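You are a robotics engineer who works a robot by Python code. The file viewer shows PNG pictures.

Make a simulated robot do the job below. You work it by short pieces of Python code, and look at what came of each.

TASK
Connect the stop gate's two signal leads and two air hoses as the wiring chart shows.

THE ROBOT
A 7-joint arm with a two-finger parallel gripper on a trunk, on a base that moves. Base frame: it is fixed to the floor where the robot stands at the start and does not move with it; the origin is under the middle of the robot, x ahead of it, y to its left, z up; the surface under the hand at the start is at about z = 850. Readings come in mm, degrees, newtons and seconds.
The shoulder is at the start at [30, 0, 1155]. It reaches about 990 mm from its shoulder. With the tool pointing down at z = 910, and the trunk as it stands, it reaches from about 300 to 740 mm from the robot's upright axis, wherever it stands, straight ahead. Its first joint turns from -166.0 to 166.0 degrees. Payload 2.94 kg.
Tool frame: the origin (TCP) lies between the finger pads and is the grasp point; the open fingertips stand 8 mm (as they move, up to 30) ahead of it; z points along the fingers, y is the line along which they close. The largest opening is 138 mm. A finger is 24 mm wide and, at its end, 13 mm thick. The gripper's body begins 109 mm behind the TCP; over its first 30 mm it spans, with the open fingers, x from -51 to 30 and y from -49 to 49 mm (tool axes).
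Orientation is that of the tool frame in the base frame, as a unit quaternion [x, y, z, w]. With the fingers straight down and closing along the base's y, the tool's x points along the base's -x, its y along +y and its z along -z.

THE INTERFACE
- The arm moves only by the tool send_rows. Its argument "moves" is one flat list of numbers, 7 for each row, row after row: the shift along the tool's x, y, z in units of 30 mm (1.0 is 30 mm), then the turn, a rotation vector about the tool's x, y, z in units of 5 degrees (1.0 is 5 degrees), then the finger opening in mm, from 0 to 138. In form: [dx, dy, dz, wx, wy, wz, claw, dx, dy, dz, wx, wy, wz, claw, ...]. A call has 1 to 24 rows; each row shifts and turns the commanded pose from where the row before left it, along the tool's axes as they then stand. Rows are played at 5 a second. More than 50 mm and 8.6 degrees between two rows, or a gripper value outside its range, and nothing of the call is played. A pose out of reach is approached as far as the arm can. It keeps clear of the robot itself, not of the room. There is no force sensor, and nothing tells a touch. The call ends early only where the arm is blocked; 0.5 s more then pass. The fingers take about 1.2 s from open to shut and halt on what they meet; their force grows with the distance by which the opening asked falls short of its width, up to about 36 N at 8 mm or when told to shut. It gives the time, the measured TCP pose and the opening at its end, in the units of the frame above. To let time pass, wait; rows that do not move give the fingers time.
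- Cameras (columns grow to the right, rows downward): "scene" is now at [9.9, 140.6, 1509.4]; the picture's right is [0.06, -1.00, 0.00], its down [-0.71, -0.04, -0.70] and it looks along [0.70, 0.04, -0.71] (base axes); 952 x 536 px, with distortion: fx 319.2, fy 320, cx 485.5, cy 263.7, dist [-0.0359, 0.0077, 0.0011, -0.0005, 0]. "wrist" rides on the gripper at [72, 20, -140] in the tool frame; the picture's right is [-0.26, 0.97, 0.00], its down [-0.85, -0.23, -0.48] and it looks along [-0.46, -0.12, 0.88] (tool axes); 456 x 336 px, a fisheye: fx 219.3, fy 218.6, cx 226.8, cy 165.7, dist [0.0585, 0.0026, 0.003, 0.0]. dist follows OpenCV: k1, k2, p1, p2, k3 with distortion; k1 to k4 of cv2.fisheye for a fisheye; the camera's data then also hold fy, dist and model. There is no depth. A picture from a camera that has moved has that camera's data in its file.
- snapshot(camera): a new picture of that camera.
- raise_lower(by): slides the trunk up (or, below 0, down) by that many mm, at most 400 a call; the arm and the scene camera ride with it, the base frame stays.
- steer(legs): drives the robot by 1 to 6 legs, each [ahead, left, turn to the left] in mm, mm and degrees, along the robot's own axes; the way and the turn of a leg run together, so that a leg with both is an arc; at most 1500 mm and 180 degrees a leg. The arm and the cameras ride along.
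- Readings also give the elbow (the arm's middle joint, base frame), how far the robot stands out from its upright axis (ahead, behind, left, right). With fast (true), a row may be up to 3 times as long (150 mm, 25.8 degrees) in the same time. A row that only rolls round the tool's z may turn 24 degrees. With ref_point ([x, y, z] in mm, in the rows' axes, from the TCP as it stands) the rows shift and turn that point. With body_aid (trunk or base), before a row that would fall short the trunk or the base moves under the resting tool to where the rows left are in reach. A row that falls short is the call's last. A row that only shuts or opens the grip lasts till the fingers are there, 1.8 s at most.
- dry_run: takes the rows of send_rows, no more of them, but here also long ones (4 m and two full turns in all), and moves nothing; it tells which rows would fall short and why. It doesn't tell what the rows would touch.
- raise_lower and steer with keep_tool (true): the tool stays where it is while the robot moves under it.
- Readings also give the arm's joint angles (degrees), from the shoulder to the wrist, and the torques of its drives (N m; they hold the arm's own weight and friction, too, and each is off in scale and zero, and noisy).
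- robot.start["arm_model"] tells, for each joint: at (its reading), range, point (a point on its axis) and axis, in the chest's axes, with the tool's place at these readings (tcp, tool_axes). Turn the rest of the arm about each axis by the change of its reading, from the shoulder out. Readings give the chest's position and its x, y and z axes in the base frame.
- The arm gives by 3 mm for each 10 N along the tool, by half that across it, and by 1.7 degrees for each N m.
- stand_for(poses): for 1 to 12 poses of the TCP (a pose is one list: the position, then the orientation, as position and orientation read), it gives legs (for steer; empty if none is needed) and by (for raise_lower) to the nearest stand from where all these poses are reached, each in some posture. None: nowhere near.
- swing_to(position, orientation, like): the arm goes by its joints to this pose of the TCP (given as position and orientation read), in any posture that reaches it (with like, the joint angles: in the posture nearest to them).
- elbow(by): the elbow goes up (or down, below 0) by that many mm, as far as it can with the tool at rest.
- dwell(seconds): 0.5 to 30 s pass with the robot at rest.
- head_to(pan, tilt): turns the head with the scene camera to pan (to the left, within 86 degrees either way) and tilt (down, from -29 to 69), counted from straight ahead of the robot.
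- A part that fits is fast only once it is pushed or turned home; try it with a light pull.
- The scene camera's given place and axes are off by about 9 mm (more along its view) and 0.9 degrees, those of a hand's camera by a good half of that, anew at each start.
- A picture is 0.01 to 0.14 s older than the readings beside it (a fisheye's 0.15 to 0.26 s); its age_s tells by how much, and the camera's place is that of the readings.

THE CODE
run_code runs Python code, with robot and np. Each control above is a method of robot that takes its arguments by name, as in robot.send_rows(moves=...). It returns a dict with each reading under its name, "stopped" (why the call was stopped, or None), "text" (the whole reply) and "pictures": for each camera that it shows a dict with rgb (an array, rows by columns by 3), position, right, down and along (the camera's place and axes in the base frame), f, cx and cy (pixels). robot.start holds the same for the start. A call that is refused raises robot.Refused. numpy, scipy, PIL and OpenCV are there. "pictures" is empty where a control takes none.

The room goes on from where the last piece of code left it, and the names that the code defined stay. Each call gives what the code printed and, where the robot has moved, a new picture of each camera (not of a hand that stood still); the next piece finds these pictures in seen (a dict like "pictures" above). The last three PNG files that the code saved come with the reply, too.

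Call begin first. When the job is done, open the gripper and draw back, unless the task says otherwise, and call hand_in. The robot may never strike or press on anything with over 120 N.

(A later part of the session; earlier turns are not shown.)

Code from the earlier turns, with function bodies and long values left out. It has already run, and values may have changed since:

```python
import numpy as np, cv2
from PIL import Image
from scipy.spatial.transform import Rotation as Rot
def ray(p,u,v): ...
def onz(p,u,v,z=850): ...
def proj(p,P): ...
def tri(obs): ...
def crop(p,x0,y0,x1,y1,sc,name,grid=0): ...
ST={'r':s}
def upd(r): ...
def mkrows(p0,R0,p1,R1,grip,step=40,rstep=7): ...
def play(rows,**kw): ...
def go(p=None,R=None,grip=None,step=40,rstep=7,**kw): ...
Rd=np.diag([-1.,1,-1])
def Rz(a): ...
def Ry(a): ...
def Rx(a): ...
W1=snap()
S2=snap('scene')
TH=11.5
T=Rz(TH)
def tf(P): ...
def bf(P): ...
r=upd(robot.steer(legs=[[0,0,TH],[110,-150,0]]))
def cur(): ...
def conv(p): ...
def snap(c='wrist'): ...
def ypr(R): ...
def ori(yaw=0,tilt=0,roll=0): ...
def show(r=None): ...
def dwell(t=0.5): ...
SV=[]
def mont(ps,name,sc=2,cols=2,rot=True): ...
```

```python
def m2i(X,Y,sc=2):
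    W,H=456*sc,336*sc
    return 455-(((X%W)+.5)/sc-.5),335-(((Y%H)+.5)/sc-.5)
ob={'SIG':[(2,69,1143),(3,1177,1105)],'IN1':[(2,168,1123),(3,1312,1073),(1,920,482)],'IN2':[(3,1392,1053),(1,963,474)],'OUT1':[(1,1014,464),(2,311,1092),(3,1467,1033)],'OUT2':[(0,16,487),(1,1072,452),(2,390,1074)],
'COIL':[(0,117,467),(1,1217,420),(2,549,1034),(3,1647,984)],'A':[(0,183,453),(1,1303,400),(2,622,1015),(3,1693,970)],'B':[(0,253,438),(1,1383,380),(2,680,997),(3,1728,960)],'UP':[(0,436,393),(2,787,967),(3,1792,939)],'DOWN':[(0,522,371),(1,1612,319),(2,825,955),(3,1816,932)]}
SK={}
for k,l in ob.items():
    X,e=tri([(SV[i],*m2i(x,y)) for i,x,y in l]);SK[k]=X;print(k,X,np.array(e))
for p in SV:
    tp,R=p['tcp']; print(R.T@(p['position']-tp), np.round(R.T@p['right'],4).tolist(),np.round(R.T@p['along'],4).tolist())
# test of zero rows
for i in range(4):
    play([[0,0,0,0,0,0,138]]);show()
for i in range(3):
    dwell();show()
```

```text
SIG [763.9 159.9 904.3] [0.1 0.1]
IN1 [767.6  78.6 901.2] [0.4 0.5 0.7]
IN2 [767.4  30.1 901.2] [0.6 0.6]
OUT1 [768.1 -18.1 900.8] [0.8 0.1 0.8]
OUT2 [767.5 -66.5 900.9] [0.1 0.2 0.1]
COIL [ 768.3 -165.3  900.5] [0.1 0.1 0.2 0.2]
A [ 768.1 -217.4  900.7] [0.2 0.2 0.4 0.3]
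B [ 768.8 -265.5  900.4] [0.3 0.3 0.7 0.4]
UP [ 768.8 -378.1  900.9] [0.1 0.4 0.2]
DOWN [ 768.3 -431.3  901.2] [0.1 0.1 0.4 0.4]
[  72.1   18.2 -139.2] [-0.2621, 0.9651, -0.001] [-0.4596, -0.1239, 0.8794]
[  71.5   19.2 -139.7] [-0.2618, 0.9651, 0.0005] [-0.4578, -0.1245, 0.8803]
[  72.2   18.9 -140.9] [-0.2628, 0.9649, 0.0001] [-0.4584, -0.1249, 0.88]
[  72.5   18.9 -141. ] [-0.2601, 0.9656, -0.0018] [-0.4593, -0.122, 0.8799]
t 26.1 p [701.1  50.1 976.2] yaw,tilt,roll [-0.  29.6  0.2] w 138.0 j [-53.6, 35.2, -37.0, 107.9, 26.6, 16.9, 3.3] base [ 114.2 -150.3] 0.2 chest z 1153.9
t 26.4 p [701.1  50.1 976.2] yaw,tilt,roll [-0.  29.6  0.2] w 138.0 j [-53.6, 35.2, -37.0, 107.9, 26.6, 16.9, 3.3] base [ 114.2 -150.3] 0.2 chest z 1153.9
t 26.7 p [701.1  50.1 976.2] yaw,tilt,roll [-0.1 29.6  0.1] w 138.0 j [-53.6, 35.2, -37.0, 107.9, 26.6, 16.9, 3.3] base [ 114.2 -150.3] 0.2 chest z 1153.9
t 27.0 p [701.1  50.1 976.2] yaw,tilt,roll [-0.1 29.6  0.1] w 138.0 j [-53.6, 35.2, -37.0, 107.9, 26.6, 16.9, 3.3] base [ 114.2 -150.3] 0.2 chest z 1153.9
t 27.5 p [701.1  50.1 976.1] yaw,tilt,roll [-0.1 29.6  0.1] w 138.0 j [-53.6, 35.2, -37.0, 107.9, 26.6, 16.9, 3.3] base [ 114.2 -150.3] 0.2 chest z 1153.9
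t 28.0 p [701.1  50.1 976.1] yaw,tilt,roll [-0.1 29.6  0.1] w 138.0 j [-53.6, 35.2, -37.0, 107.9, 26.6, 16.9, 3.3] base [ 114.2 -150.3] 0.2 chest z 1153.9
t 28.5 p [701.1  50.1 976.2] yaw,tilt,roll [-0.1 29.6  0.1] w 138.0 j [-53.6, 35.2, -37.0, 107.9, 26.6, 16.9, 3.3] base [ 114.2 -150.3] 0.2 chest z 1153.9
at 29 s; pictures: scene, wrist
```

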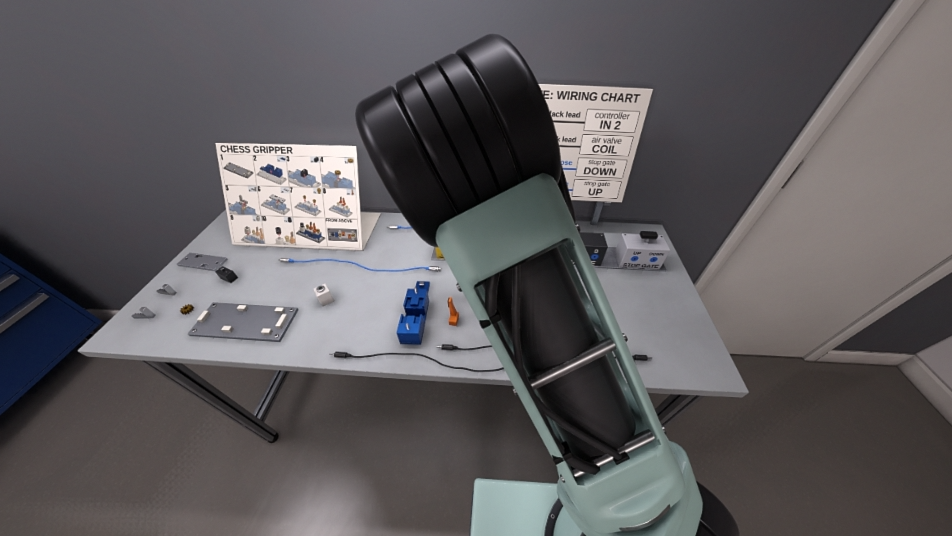

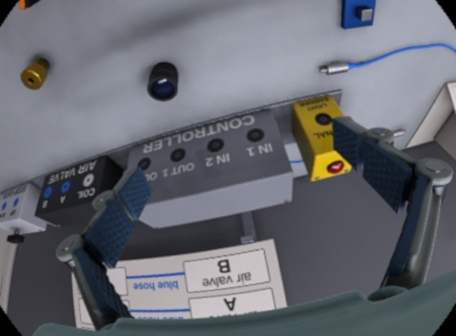

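```python
CAMP=np.array([72.,19.,-140.])
CAMR=np.mean([p['tcp'][1].T@np.stack([p['right'],p['down'],p['along']],1) for p in SV],0)
U,_,Vt=np.linalg.svd(CAMR);CAMR=U@Vt
ST['cmd']=cur()
def go(p=None,R=None,grip=None,step=40,rstep=7,**kw):
    p0,R0=ST['cmd']
    if grip is not None: ST['grip']=grip
    p1=p0 if p is None else np.array(p,float); R1=R0 if R is None else R
    r=play(mkrows(p0,R0,p1,R1,ST['grip'],step,rstep),**kw)
    ST['cmd']=(p1,R1)
    if r.get('stopped') or np.linalg.norm(cur()[0]-p1)>8:
        print('!! deviation',cur()[0]-p1, r['text'][:300]); 
        if r.get('stopped'): ST['cmd']=cur()
    return r
_snap=snap
def snap(c='wrist'):
    p=_snap(c);p['cmd']=ST['cmd'];return p
def camtcp(p):
    Rc=np.stack([p['right'],p['down'],p['along']],1);U,_,Vt=np.linalg.svd(Rc);Rc=U@Vt
    R=Rc@CAMR.T; return p['position']-R@CAMP,R
def rv(A,B): return np.degrees(Rot.from_matrix(A@B.T).as_rotvec())
np.set_printoptions(precision=2,suppress=True,linewidth=160)
CAL=[]
poses=[([700,50,985],(0,0,0)),([720,-50,985],(35,10,0)),([700,-100,985],(-35,10,0)),([720,-220,985],(0,0,0)),([700,-220,985],(0,45,0)),([700,-240,985],(50,20,0)),([700,-200,985],(-50,20,0)),([680,-260,1000],(0,10,20)),([680,-260,1000],(0,10,-20)),([720,-380,985],(0,0,0)),([700,-380,985],(-30,25,0)),([700,-330,985],(30,25,0))]
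for P,o in poses:
    go(P,ori(*o));dwell();p=snap();CAL.append(p)
    a,Ra=p['tcp'];b,Rb=camtcp(p);c,Rc=p['cmd']
    print(a-c,rv(Ra,Rc),'|',b-c,rv(Rb,Rc),p['joints'])
mont(CAL,'a.png',1,4)
```

```text
[0.88 0.69 0.3 ] [ 0.13  0.1  -0.14] | [-1.34  0.46 -1.5 ] [ 0.09  0.13 -0.04] [-39.2, 47.5, -33.8, 75.4, 27.0, 65.2, 3.0]
[ 1.53  1.58 -1.  ] [ 0.19 -0.07  0.1 ] | [-0.27  0.92 -0.22] [0.23 0.07 0.1 ] [-24.3, 38.5, -24.6, 88.8, 26.9, 49.5, -45.8]
[0.59 0.83 0.3 ] [0.22 0.08 0.35] | [ 1.55  1.07 -1.69] [ 0.19 -0.01  0.22] [-40.5, 42.4, -47.2, 93.4, 31.2, 50.4, 19.7]
[-0.72  1.51 -0.7 ] [0.14 0.22 0.09] | [ 0.23  0.84 -1.15] [0.1  0.09 0.  ] [-14.2, 46.3, -35.2, 78.3, 27.8, 64.2, -24.7]
[ 1.58 -1.72  1.  ] [ 0.24 -0.21  0.17] | [ 0.4  -0.03 -2.02] [ 0.14 -0.2   0.08] [56.4, 36.3, 52.9, 127.5, 38.0, -21.6, -62.6]
[ 0.54  0.63 -1.8 ] [ 0.26 -0.01  0.1 ] | [-0.08 -0.05 -1.86] [ 0.2  -0.13  0.1 ] [28.3, 35.2, 13.7, 94.2, 15.4, 44.5, -77.9]
[ 2.5   0.34 -2.2 ] [-0.09 -0.06  0.45] | [ 2.12  1.01 -1.36] [-0.2  -0.02  0.39] [-30.8, 36.9, -38.5, 100.1, 10.9, 36.6, 42.5]
[ 1.45  1.04 -0.7 ] [ 0.12 -0.06  0.32] | [ 1.24  0.04 -2.51] [ 0.02 -0.14  0.22] [20.9, 35.0, -2.3, 91.3, 28.7, 56.1, -41.4]
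[ 0.94  0.53 -0.9 ] [ 0.25 -0.11  0.36] | [ 2.23  0.19 -1.43] [ 0.16 -0.19  0.33] [-19.6, 32.4, -28.9, 100.7, -6.4, 39.0, 2.4]
[ 2.75  1.51 -1.6 ] [ 0.08 -0.35 -0.02] | [ 1.08  2.25 -1.54] [ 0.01 -0.29 -0.01] [14.5, 48.9, -13.4, 66.0, 11.2, 66.1, -27.9]
[ 1.68  0.28 -1.  ] [-0.04 -0.02  0.57] | [ 2.54  0.13 -1.51] [-0.02 -0.18  0.51] [5.0, 32.5, -20.7, 102.2, 18.2, 23.1, -5.9]
[2.14 0.7  0.9 ] [ 0.04 -0.2   0.15] | [ 0.79  0.63 -0.64] [ 0.05 -0.23  0.04] [40.0, 35.3, 16.8, 96.2, 18.9, 37.2, -71.0]
at 59 s; pictures: scene, wrist, a.png
```

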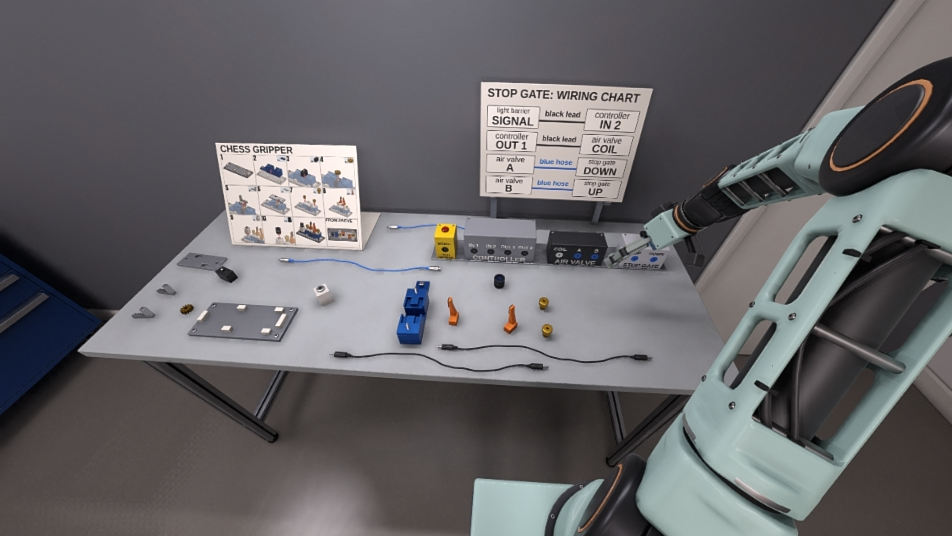

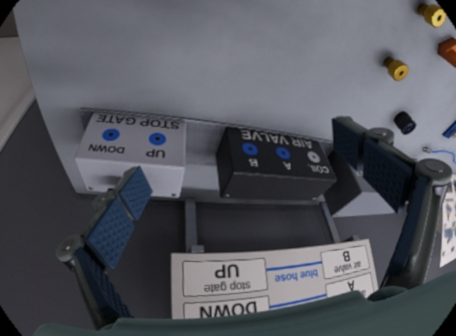

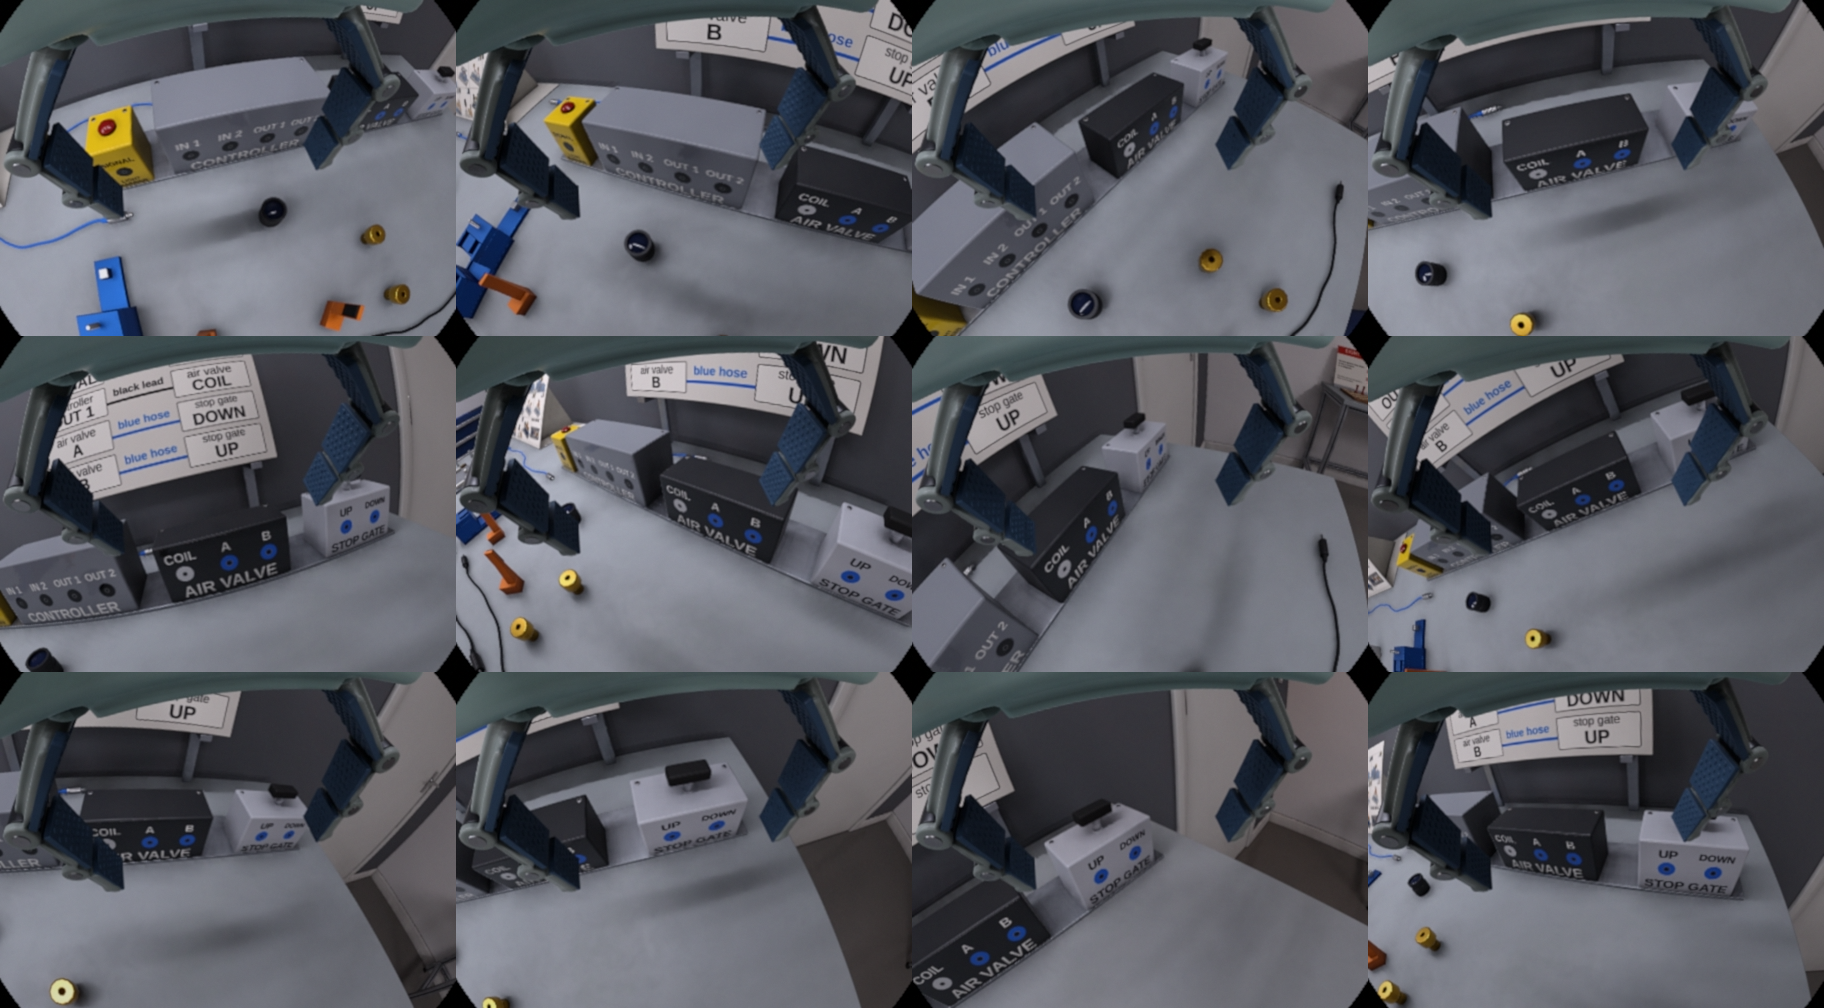

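```python
from scipy.optimize import least_squares, minimize
from scipy import ndimage as ndi
def rect(p,C,eu,ev,hw,hh,res):
    us=np.arange(-hw,hw+1e-6,res);vs=np.arange(-hh,hh+1e-6,res)
    U,V=np.meshgrid(us,vs)
    P=np.array(C)+U[...,None]*np.array(eu)+V[...,None]*np.array(ev)
    uv=proj(p,P.reshape(-1,3)).reshape(*U.shape,2).astype(np.float32)
    return cv2.remap(p['rgb'],uv[...,0],uv[...,1],cv2.INTER_CUBIC)
EU=np.array([0,-1.,0]);EV=np.array([0,0,-1.])
ALL=SV+CAL
SK['SIG']=np.array([767.5,161,901.])
rows=[]
for k in SK:
    rows.append(np.hstack([rect(p,SK[k],EU,EV,18,18,1/3) for p in ALL]))
Image.fromarray(np.vstack(rows)).save('a.png')
```

```text
at 59 s; pictures: a.png
```

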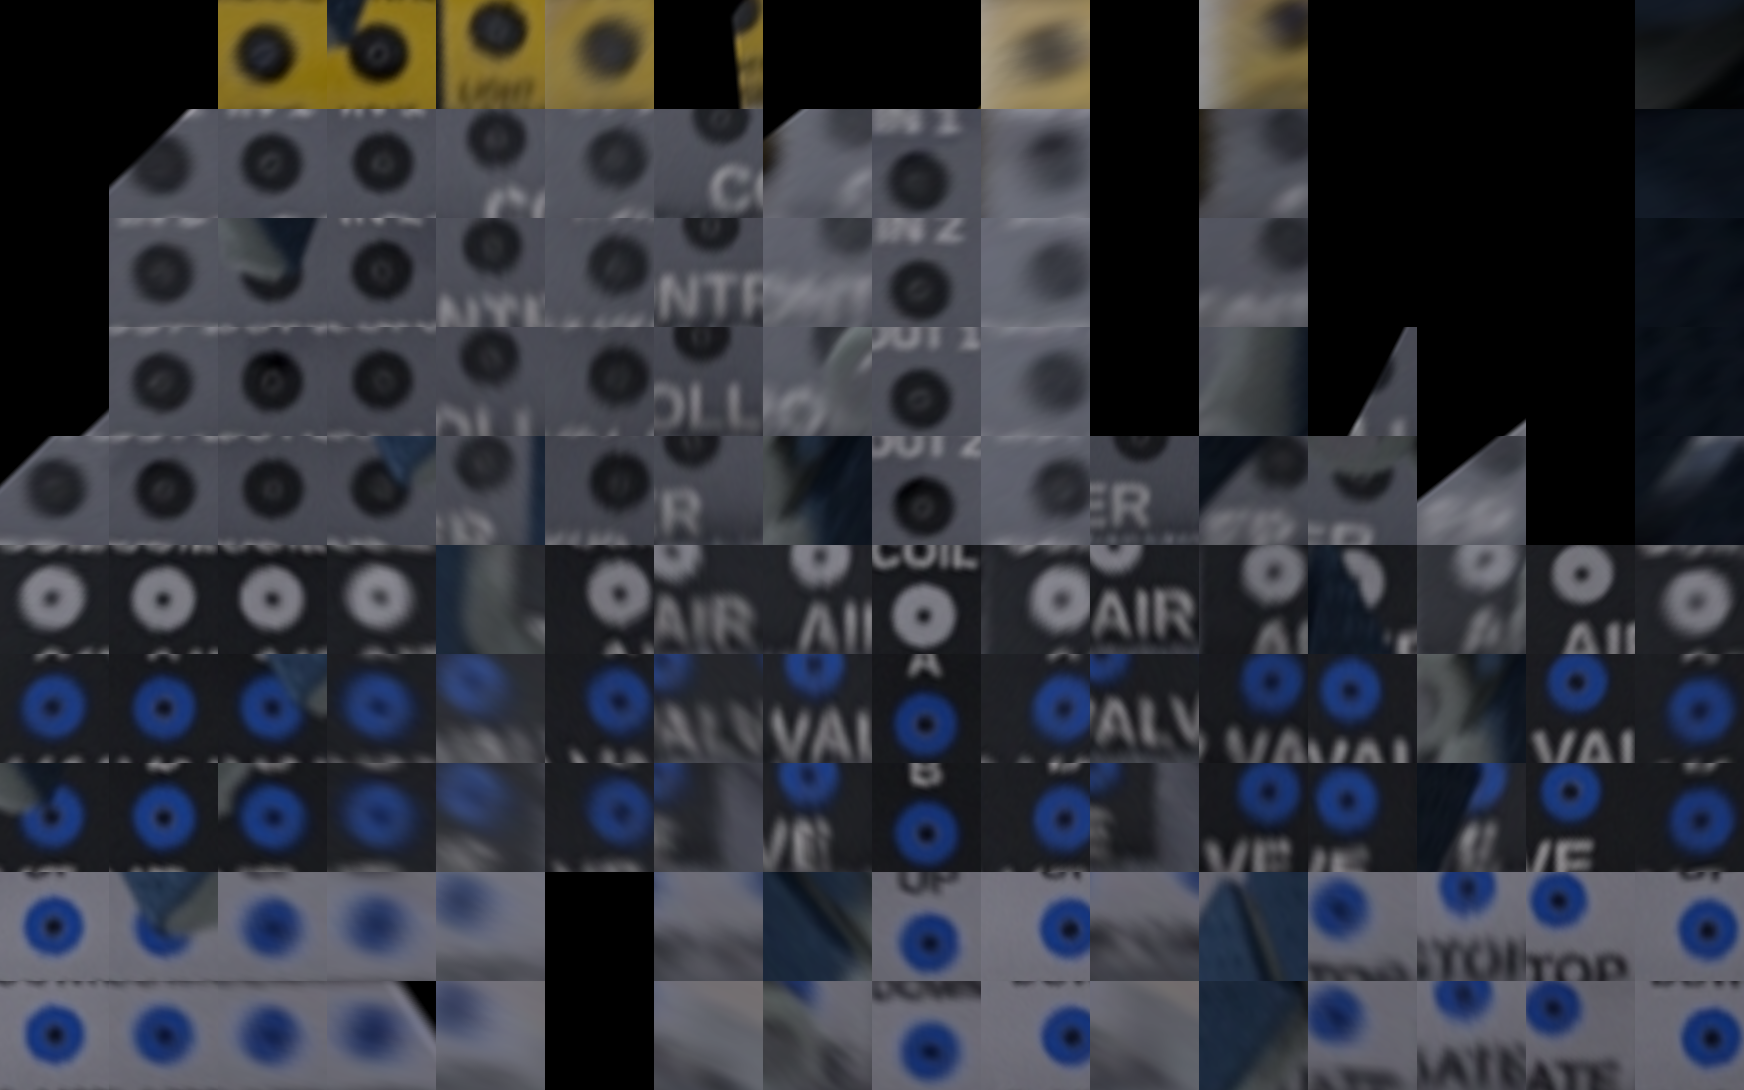

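```python
def ringfit(p,C,rad=10.3,it=3,eu=EU,ev=EV):
    C=np.array(C,float)
    res=0.25;hw=14
    us=np.arange(-hw,hw+1e-6,res);U,V=np.meshgrid(us,us)
    for _ in range(it):
        im=rect(p,C,eu,ev,hw,hw,res).astype(float)
        rr=np.hypot(U,V);m=(rr<13)&(rr>6)
        I=im[m];u=U[m];v=V[m]
        def f(x):
            d=np.hypot(u-x[0],v-x[1])-x[2]
            a=1/(1+np.exp(np.clip(d/abs(x[3]),-30,30)))
            A=np.stack([a,1-a],1);c=np.linalg.lstsq(A,I,rcond=None)[0]
            return (A@c-I).ravel()
        o=least_squares(f,[0,0,rad,.8],bounds=([-5,-5,8,.2],[5,5,12,4]))
        C=C+o.x[0]*eu+o.x[1]*ev
    q=np.sqrt(np.mean(o.fun**2))/ (np.sqrt(np.mean((I-I.mean(0))**2))+1e-6)
    return C,o.x[2],o.x[3],q
keys=list(SK)
pk=[(265,54),(497,30),(607,48),(270,162),(382,162),(496,137),(615,158),(918,181),(162,272),(382,270),(492,245),(617,265),(919,290),(162,381),(272,381),(382,380),(490,356),(617,376),(919,399),(55,487),(164,489),(272,489),(484,463),(619,483),(923,507),
(52,597),(163,599),(272,598),(379,597),(619,593),(820,556),(924,615),(1062,599),(1273,572),(1485,559),(1582,573),(1697,601),(1114,545),(674,552),
(53,707),(164,708),(379,706),(619,701),(814,664),(925,724),(1064,708),(1271,682),(1350,690),(1577,682),(1700,709),
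(163,818),(273,818),(380,816),(620,812),(808,775),(926,833),(1064,819),(1268,791),(1347,800),(1570,792),(1701,820),
(53,926),(272,927),(929,943),(1070,929),(1339,909),(1467,887),(1558,900),(1708,930),(54,1034),(163,1035),(930,1052),(1072,1037),(1463,995),(1553,1008),(1711,1038)]
OBS=[]
for X,Y in pk:
    i=X//109;k=keys[Y//109] if (X,Y)!=(1114,545) else 'COIL'
    C=SK[k]+EU*((X-i*109)-54)/3+EV*((Y-keys.index(k)*109)-54)/3
    C,r_,b_,q=ringfit(ALL[i],C)
    uv=proj(ALL[i],C)[0]
    if q<0.45: OBS.append((i,k,uv))
    else: print('bad',i,k,r_,b_,q)
def campose(p,src):
    if src=='cam': return camtcp(p)
    if src=='tcp': return p['tcp']
    if src=='cmd': return p['cmd']
    if src=='avg':
        a,Ra=camtcp(p);b,Rb=p['tcp'];return (a+b)/2,Rot.from_matrix([Ra,Rb]).mean().as_matrix()
def withcam(p,pose,he):
    t,R=pose;q=dict(p)
    Rc=R@Rot.from_rotvec(np.radians(he[3:6])).as_matrix()@CAMR
    q['position']=t+R@(CAMP+he[:3]);q['right'],q['down'],q['along']=Rc.T
    if len(he)>6: q['f']=219.3*(1+he[6]/100);q['fy']=218.6*(1+he[6]/100)
    return q
def ba(src,nh=6):
    def f(x):
        he=x[:nh];P=x[nh:].reshape(-1,3)
        cams=[withcam(p,campose(p,src),he) for p in ALL]
        return np.concatenate([proj(cams[i],P[keys.index(k)])[0]-uv for i,k,uv in OBS])
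    o=least_squares(f,np.r_[np.zeros(nh),np.array([SK[k] for k in keys]).ravel()],loss='soft_l1',f_scale=1)
    cov=np.linalg.inv(o.jac.T@o.jac)*np.mean(o.fun**2)
    print(src,'rms',np.sqrt(np.mean(o.fun**2)),'he',o.x[:nh],'sd',np.sqrt(np.diag(cov))[:nh]);return o
for src in ['cam','tcp','avg']:
    for nh in (6,7):
        o=ba(src,nh)
o=ba('avg',6);print(o.x[6:].reshape(-1,3))
```

```text
cam rms 0.4403283823997667 he [-7.22 -8.44 11.93  0.09  0.2  -0.09] sd [0.63 0.39 0.43 0.07 0.12 0.04]
cam rms 0.44038131935598873 he [-7.33 -8.46 12.26  0.09  0.2  -0.09 -0.11] sd [0.75 0.4  1.27 0.07 0.12 0.04 0.4 ]
tcp rms 0.5175949801079183 he [-7.7  -6.56 11.07  0.27  0.39  0.07] sd [0.78 0.48 0.52 0.09 0.15 0.05]
tcp rms 0.5169678567948286 he [-7.41 -6.5  10.19  0.27  0.4   0.07  0.3 ] sd [0.92 0.49 1.55 0.09 0.15 0.05 0.49]
avg rms 0.2892813854406332 he [-7.48 -7.5  11.43  0.18  0.3  -0.01] sd [0.41 0.25 0.26 0.05 0.08 0.03]
avg rms 0.28912620422122387 he [-7.38 -7.48 11.13  0.17  0.3  -0.01  0.1 ] sd [0.48 0.26 0.81 0.05 0.08 0.03 0.26]
avg rms 0.2892813854406332 he [-7.48 -7.5  11.43  0.18  0.3  -0.01] sd [0.41 0.25 0.26 0.05 0.08 0.03]
[[ 777.15  151.73  894.6 ]
 [ 778.13   69.14  894.29]
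 [ 778.48   20.87  894.12]
 [ 778.9   -27.04  893.97]
 [ 778.9   -75.14  894.03]
 [ 779.5  -173.01  894.22]
 [ 779.63 -225.25  894.26]
 [ 779.9  -273.29  894.25]
 [ 780.14 -386.02  894.47]
 [ 780.42 -439.98  894.4 ]]
at 59 s; pictures: none, as the robot has not moved
```

```python
HE=o.x[:6].copy()
for k,P in zip(keys,o.x[6:].reshape(-1,3)): SK[k]=P
def cal(p):
    q=withcam(p,campose(p,'avg'),HE);q['pose']=campose(p,'avg');q['raw']=p;return q
def wsnap(): return cal(snap('wrist'))
def toolcam(p):
    return withcam(p,(np.zeros(3),np.eye(3)),HE)
MAP=[]
for P,o_ in [([520,-380,1010],(0,-10,0)),([520,-200,1010],(0,-10,0)),([520,0,1010],(0,-10,0)),([520,200,1010],(0,-10,0)),([560,350,1010],(30,-10,0)),([680,200,1010],(20,0,0))]:
    go(P,ori(*o_));dwell();MAP.append(wsnap());show()
mont(MAP,'a.png',1.4,3)
```

```text
t 60.9 p [ 522.9  -379.16 1008.5 ] yaw,tilt,roll [ 0.24 -9.71 -0.16] w 138.0 j [23.5, 25.9, -6.3, 101.7, -2.5, 61.1, -28.0] base [ 114.23 -150.29] 0.2 chest z 1154.8
t 62.8 p [ 521.83 -199.34 1008.2 ] yaw,tilt,roll [ 0.25 -9.81 -0.03] w 138.0 j [6.8, 18.6, -0.3, 113.2, -1.3, 57.9, -6.2] base [ 114.23 -150.29] 0.2 chest z 1154.8
t 64.7 p [ 520.79    0.17 1010.  ] yaw,tilt,roll [ 0.25 -9.81 -0.03] w 138.0 j [-12.4, 21.3, 7.9, 109.0, 0.6, 59.2, 19.7] base [ 114.23 -150.29] 0.2 chest z 1154.8
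t 66.6 p [ 520.49  200.35 1010.8 ] yaw,tilt,roll [ 0.02 -9.92 -0.04] w 138.0 j [-31.0, 35.2, 11.8, 86.4, -0.4, 66.4, 41.2] base [ 114.23 -150.29] 0.2 chest z 1154.8
t 68.6 p [ 558.25  349.83 1010.8 ] yaw,tilt,roll [30.13 -9.74 -0.1 ] w 138.0 j [-44.9, 66.1, 14.9, 28.9, -10.1, 94.9, 22.1] base [ 114.23 -150.29] 0.2 chest z 1154.8
t 70.7 p [ 676.89  199.15 1008.2 ] yaw,tilt,roll [20.3  -0.05  0.25] w 138.0 j [-26.9, 50.2, 11.9, 58.8, -9.4, 71.8, 17.4] base [ 114.23 -150.29] 0.2 chest z 1154.8
at 71 s; pictures: scene, wrist, a.png
```

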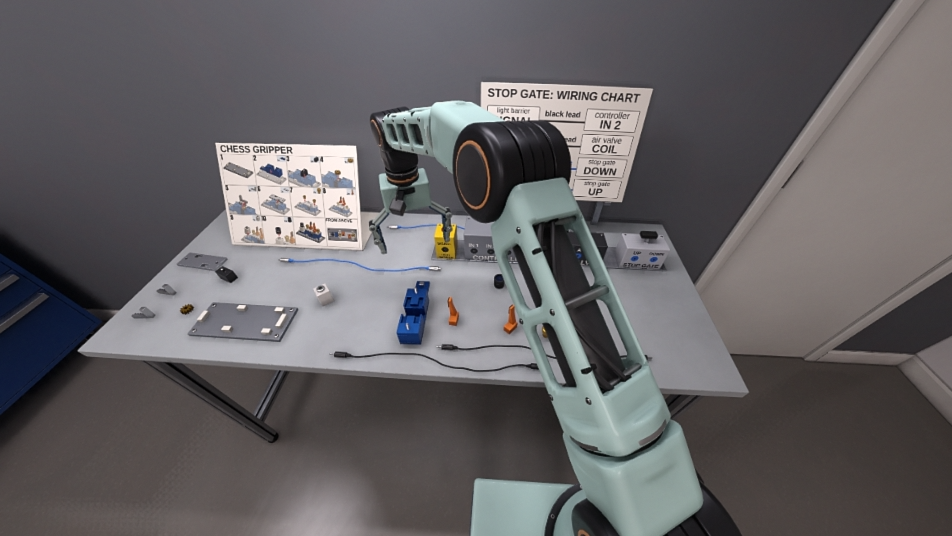

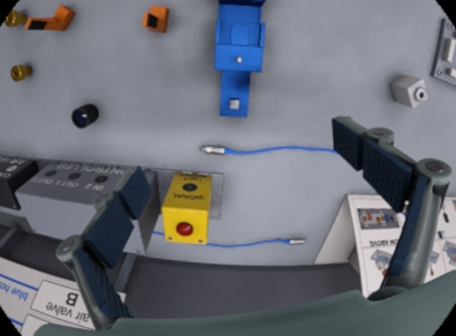

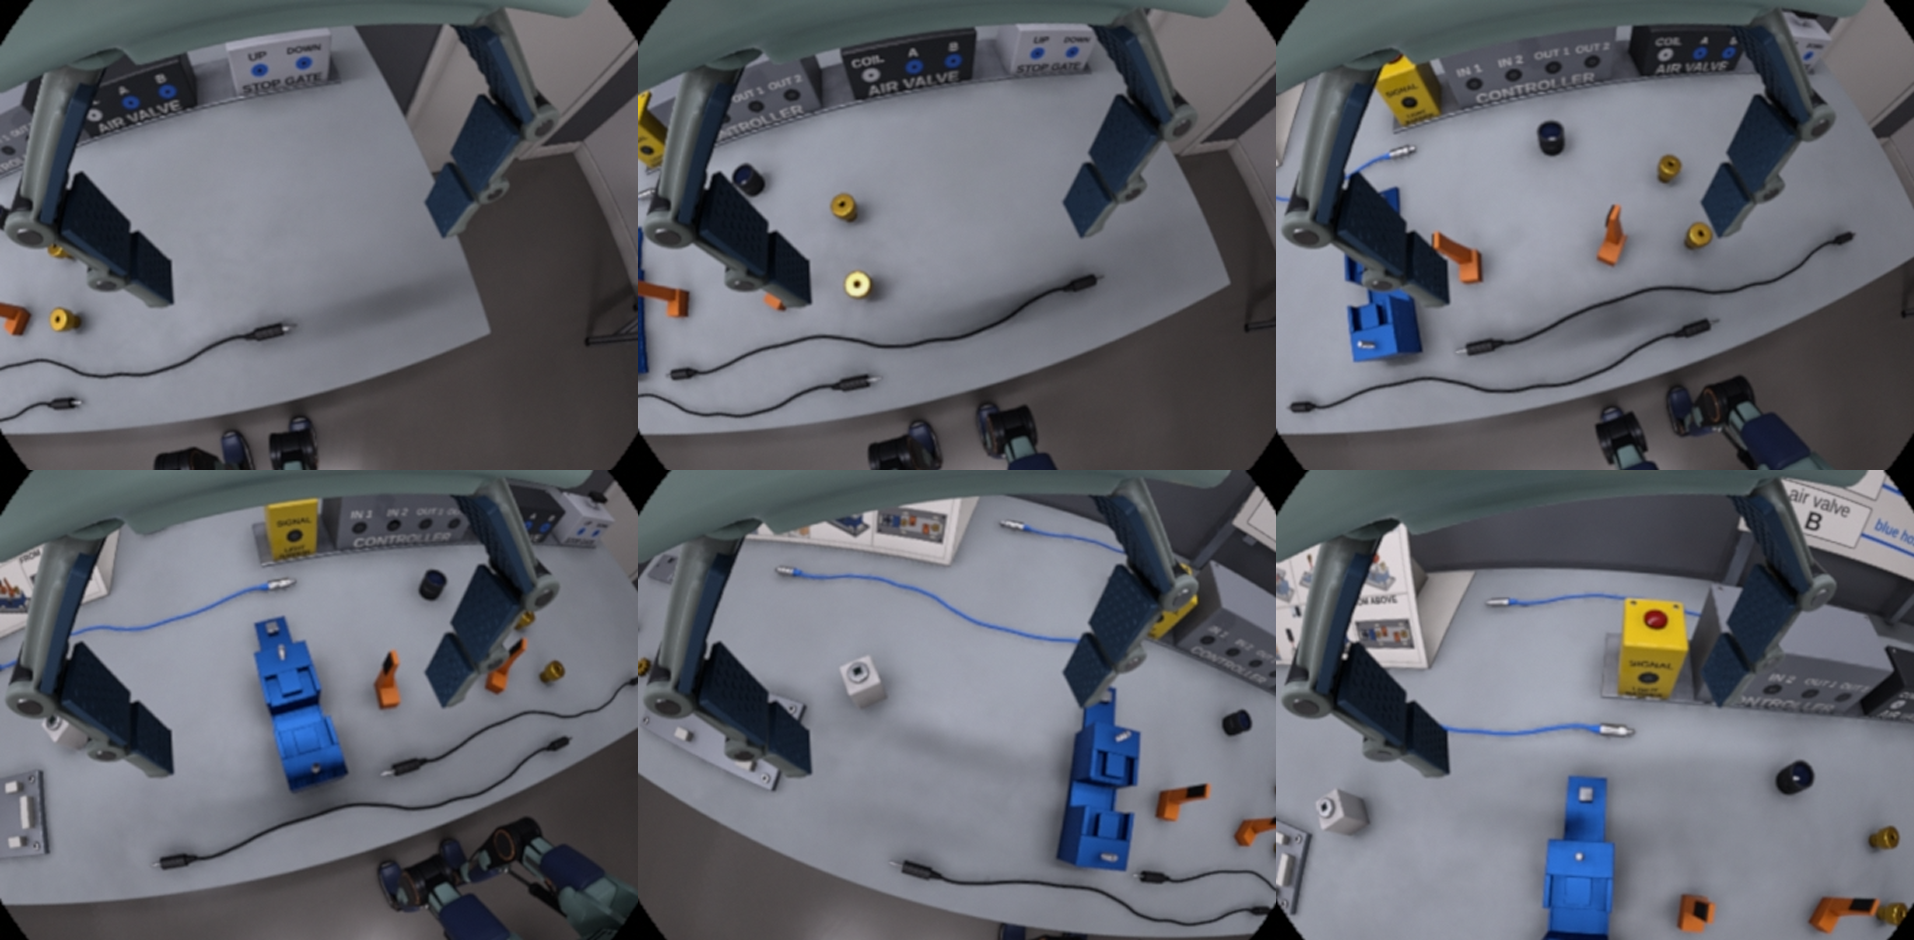

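```python
stack=np.array([p['rgb'] for p in ALL+MAP]).astype(float)
mask=np.ones((336,456),np.uint8)
for poly in [[(133,163),(155,190),(128,245),(112,268),(135,318),(92,332),(54,255),(60,236),(82,230),(92,195)],[(330,115),(352,114),(395,130),(400,148),(425,155),(455,165),(456,185),(430,285),(365,300),(400,212),(360,172),(330,150)],[(0,300),(45,322),(200,316),(360,298),(456,265),(456,336),(0,336)]]:
    cv2.fillPoly(mask,[np.array(poly)],0)
yy,xx=np.mgrid[:336,:456];mask[np.hypot(xx-226.8,yy-165.7)>250]=0
MASK=cv2.erode(mask,np.ones((5,5),np.uint8))
def ortho(ps,x0,x1,y0,y1,z=853,res=1.,name='a.png',mask=True,gs=50,power=8):
    xs=np.arange(x1,x0,-res);ys=np.arange(y1,y0,-res)
    Y,X=np.meshgrid(ys,xs);P=np.stack([X,Y,X*0+z],-1)
    acc=np.zeros(P.shape);W=np.zeros(X.shape)+1e-30
    for p in ps:
        uv=proj(p,P.reshape(-1,3)).reshape(*X.shape,2).astype(np.float32)
        im=cv2.remap(p['rgb'],uv[...,0],uv[...,1],cv2.INTER_CUBIC)
        m=cv2.remap(MASK if (mask and p['model']=='fisheye') else np.ones(p['rgb'].shape[:2],np.uint8),uv[...,0],uv[...,1],cv2.INTER_NEAREST)
        w=m*(300/np.linalg.norm(P-p['position'],axis=-1))**(power*3)
        acc+=im*w[...,None];W+=w
    out=(acc/W[...,None]).astype(np.uint8).copy()
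    if gs:
        for x in np.arange(np.ceil(x0/gs)*gs,x1,gs):
            r_=int(round((x1-x)/res));cv2.line(out,(0,r_),(10,r_),(255,255,0),1);cv2.putText(out,str(int(x)),(12,r_+4),0,.4,(255,255,0),1)
            for y in np.arange(np.ceil(y0/gs)*gs,y1,gs): cv2.circle(out,(int(round((y1-y)/res)),r_),1,(255,255,0),-1)
        for y in np.arange(np.ceil(y0/gs)*gs,y1,gs):
            c_=int(round((y1-y)/res));cv2.line(out,(c_,0),(c_,10),(255,255,0),1);cv2.putText(out,str(int(y)),(c_-14,22),0,.4,(255,255,0),1)
    if name: Image.fromarray(out).save(name)
    return out
CALC=[cal(p) for p in ALL]
ortho(MAP+[CALC[4],CALC[7],CALC[13]],380,1020,-580,720,res=0.7)
def m2i(X,Y,sc=2):
    W,H=int(round(456*sc)),int(round(336*sc))
    return 455-(((X%W)+.5)/sc-.5),335-(((Y%H)+.5)/sc-.5)
for n,l in dict(l2r=[(0,268,332),(1,1084,283),(2,1843,238)],l2l=[(1,683,373),(2,1481,347),(3,406,767),(4,1152,877)],l1r=[(0,63,403),(1,855,383),(2,1696,328),(3,559,743)],corner=[(0,490,333),(1,1229,283)],h1=[(2,1400,152),(3,279,584),(5,1614,730)]).items():
    print(n,tri([(MAP[i],*m2i(x,y,1.4)) for i,x,y in l]))
```

```text
l2r (array([ 493.24, -338.12,  856.13]), [0.9877936362959321, 2.1546845076605927, 1.3509440116090692])
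l2l (array([490.4 , 104.95, 854.42]), [0.8867718528627485, 1.0880337344544608, 0.46653694878245033, 0.6255380734341811])
l1r (array([456.68, -98.86, 856.18]), [1.269069306399711, 1.3189330670636519, 0.6097451469009064, 0.4176196057336324])
corner (array([ 427.17, -557.73,  848.43]), [0.11833870074339224, 0.11833870074327556])
h1 (array([736.16, 180.32, 857.86]), [0.40321601980546634, 0.3078650404016318, 0.6538742845103995])
at 71 s; pictures: a.png
```

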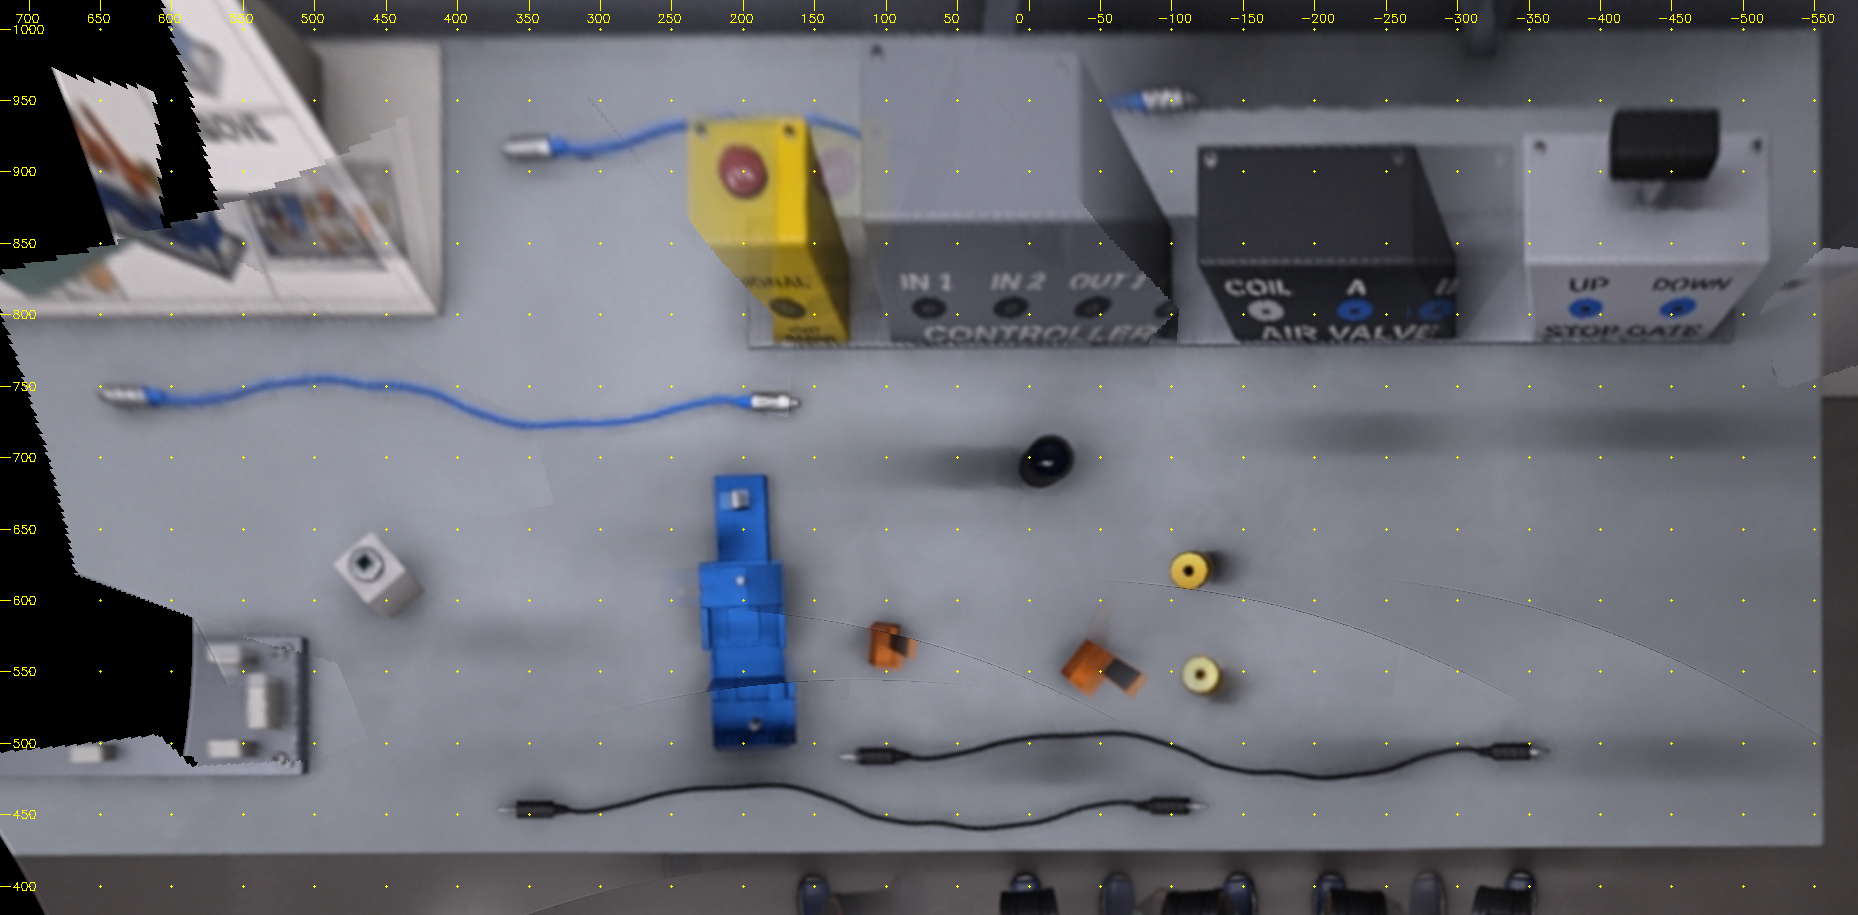

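```python
go([600,-300,1010],ori(0,0));
G=[]
for w in [60,30,12,0]:
    go(grip=w);dwell();p=wsnap();G.append(p);print(ST['r']['gripper_width'])
S3=snap('scene')
ims=[]
for p in G:
    tc=toolcam(p);w=p['w']
    c=cv2.resize(p['rgb'][70:290,130:350],None,fx=4,fy=4,interpolation=cv2.INTER_CUBIC)
    c=np.clip((c/255.)**0.6*255,0,255).astype(np.uint8)
    for z in (20,30):
      for sx in (-12,12):
        for sy in (-1,1):
            u,v=proj(tc,[sx,sy*w/2,z])[0];cv2.circle(c,(int((u-130+.5)*4),int((v-70+.5)*4)),2,(255,0,0) if z==30 else (0,255,0),-1)
    ims.append(c)
Image.fromarray(np.vstack([np.hstack(ims[:2]),np.hstack(ims[2:])])).save('a.png')
```

```text
59.5
29.6
11.8
0.1
at 79 s; pictures: scene, wrist, a.png
```

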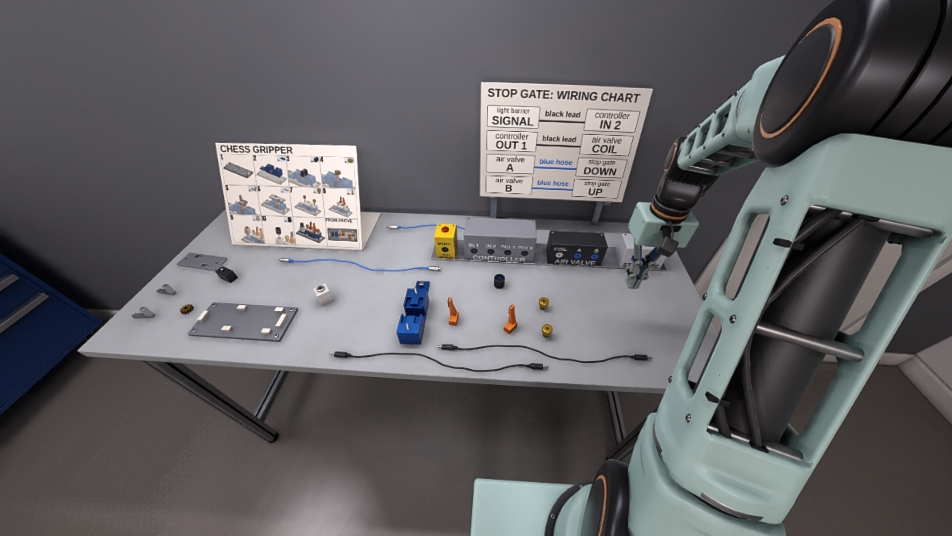

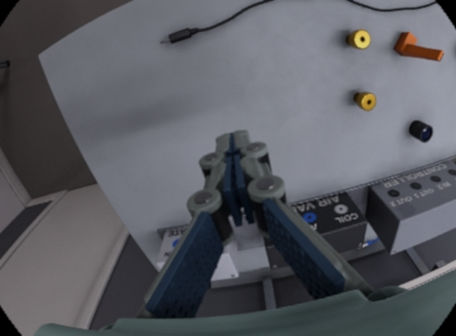

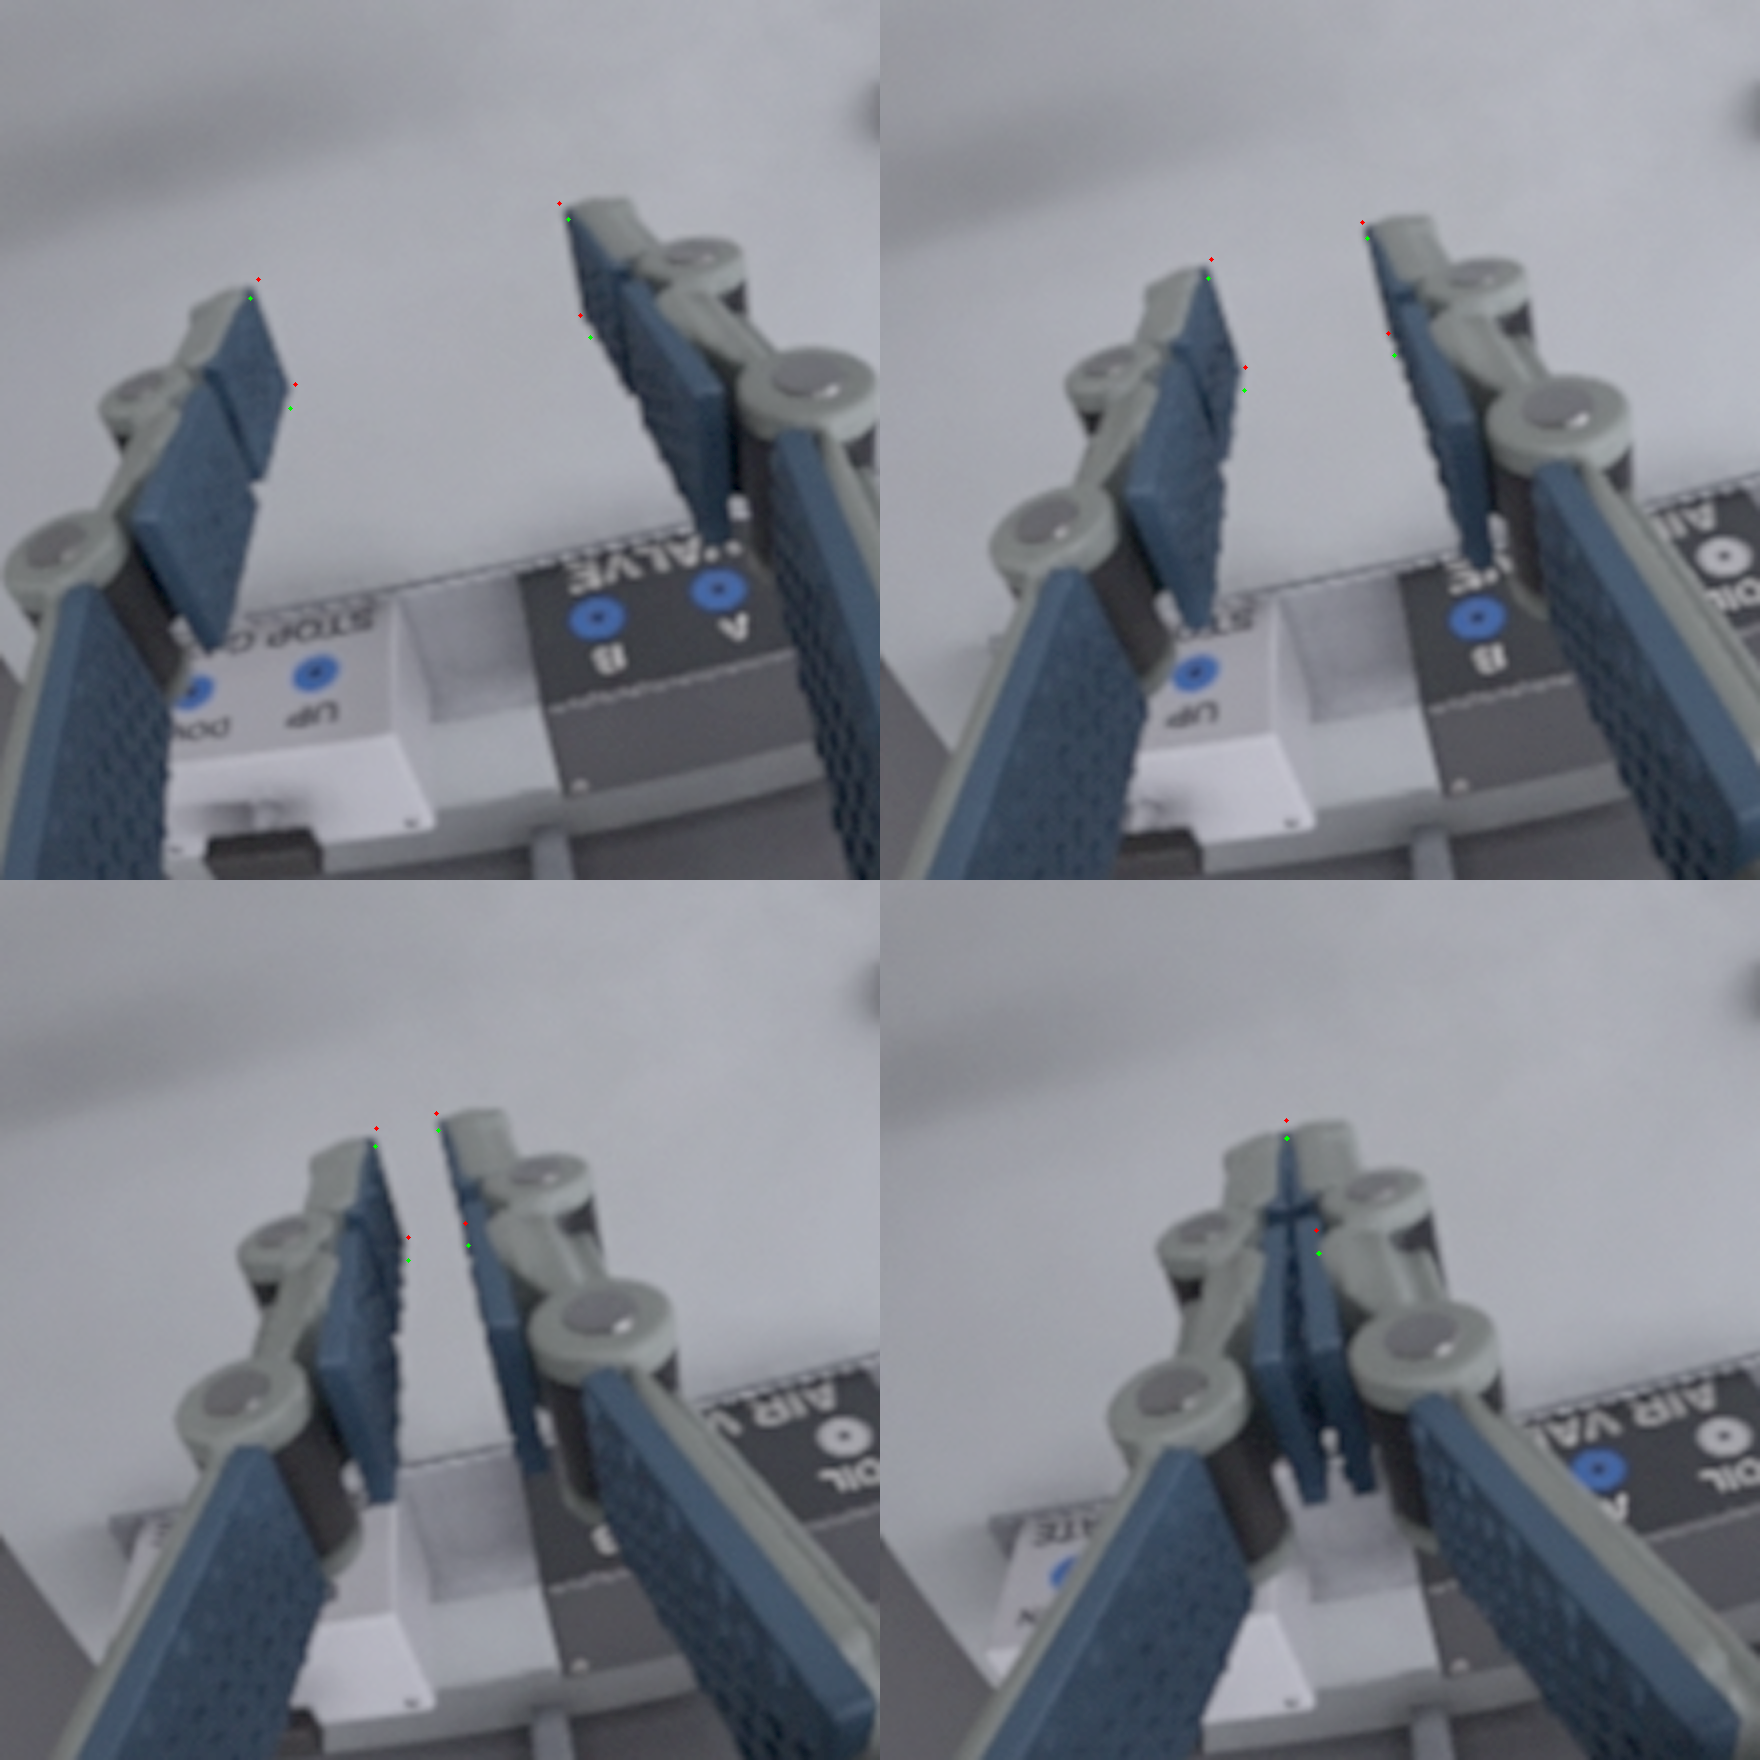

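```python
go([600,-330,900],ori(0,0),grip=12,step=25);dwell()
def pose_now():
    p=snap('wrist'); return campose(p,'avg')
for z in [890,886,884,883,882,881,880,879,878,877,876]:
    go([600,-330,z]);r=dwell()
    P,R=pose_now()
    print(z,P,ypr(R),r['joint torques'])
    if P[2]-z>1.5: break
go([600,-330,920])
```

```text
890 [ 601.51 -330.58  889.22] [ 0.16  0.12 -0.15] [0.05, -18.9, 0.22, -5.77, -0.02, 0.03, -0.09]
886 [ 602.18 -330.4   885.08] [ 0.14  0.09 -0.14] [-0.21, -18.65, 0.16, -5.87, -0.02, 0.05, -0.06]
884 [ 603.03 -330.48  883.43] [ 0.15  0.09 -0.15] [-0.13, -18.72, -0.04, -6.0, -0.04, 0.04, -0.11]
883 [ 603.49 -331.03  880.99] [ 0.16  0.12 -0.2 ] [-0.21, -18.12, 0.0, -5.63, -0.03, -0.04, -0.08]
882 [ 602.7  -330.14  880.08] [ 0.14  0.1  -0.13] [-0.13, -18.69, -0.1, -5.83, -0.04, 0.03, -0.12]
881 [ 602.41 -329.75  879.58] [ 0.15  0.13 -0.14] [0.08, -18.55, 0.25, -6.13, -0.05, 0.04, -0.07]
880 [ 601.66 -329.16  878.55] [ 0.15  0.11 -0.14] [-0.16, -18.42, 0.22, -5.86, -0.01, 0.03, -0.07]
879 [ 602.14 -329.95  877.08] [ 0.19  0.11 -0.1 ] [0.14, -17.82, -0.19, -5.65, -0.12, -0.06, -0.1]
878 [ 602.45 -330.03  877.62] [ 0.21  0.02 -0.17] [-1.01, -16.78, 0.89, -5.29, 0.22, -0.43, -0.07]
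877 [ 602.49 -330.03  877.62] [ 0.22  0.02 -0.17] [-0.66, -16.71, 0.92, -5.45, 0.21, -0.45, -0.05]
876 [ 602.48 -330.15  877.6 ] [ 0.22  0.01 -0.13] [-0.24, -15.87, 0.39, -5.74, 0.04, -0.8, -0.07]
at 92 s; pictures: scene, wrist
```

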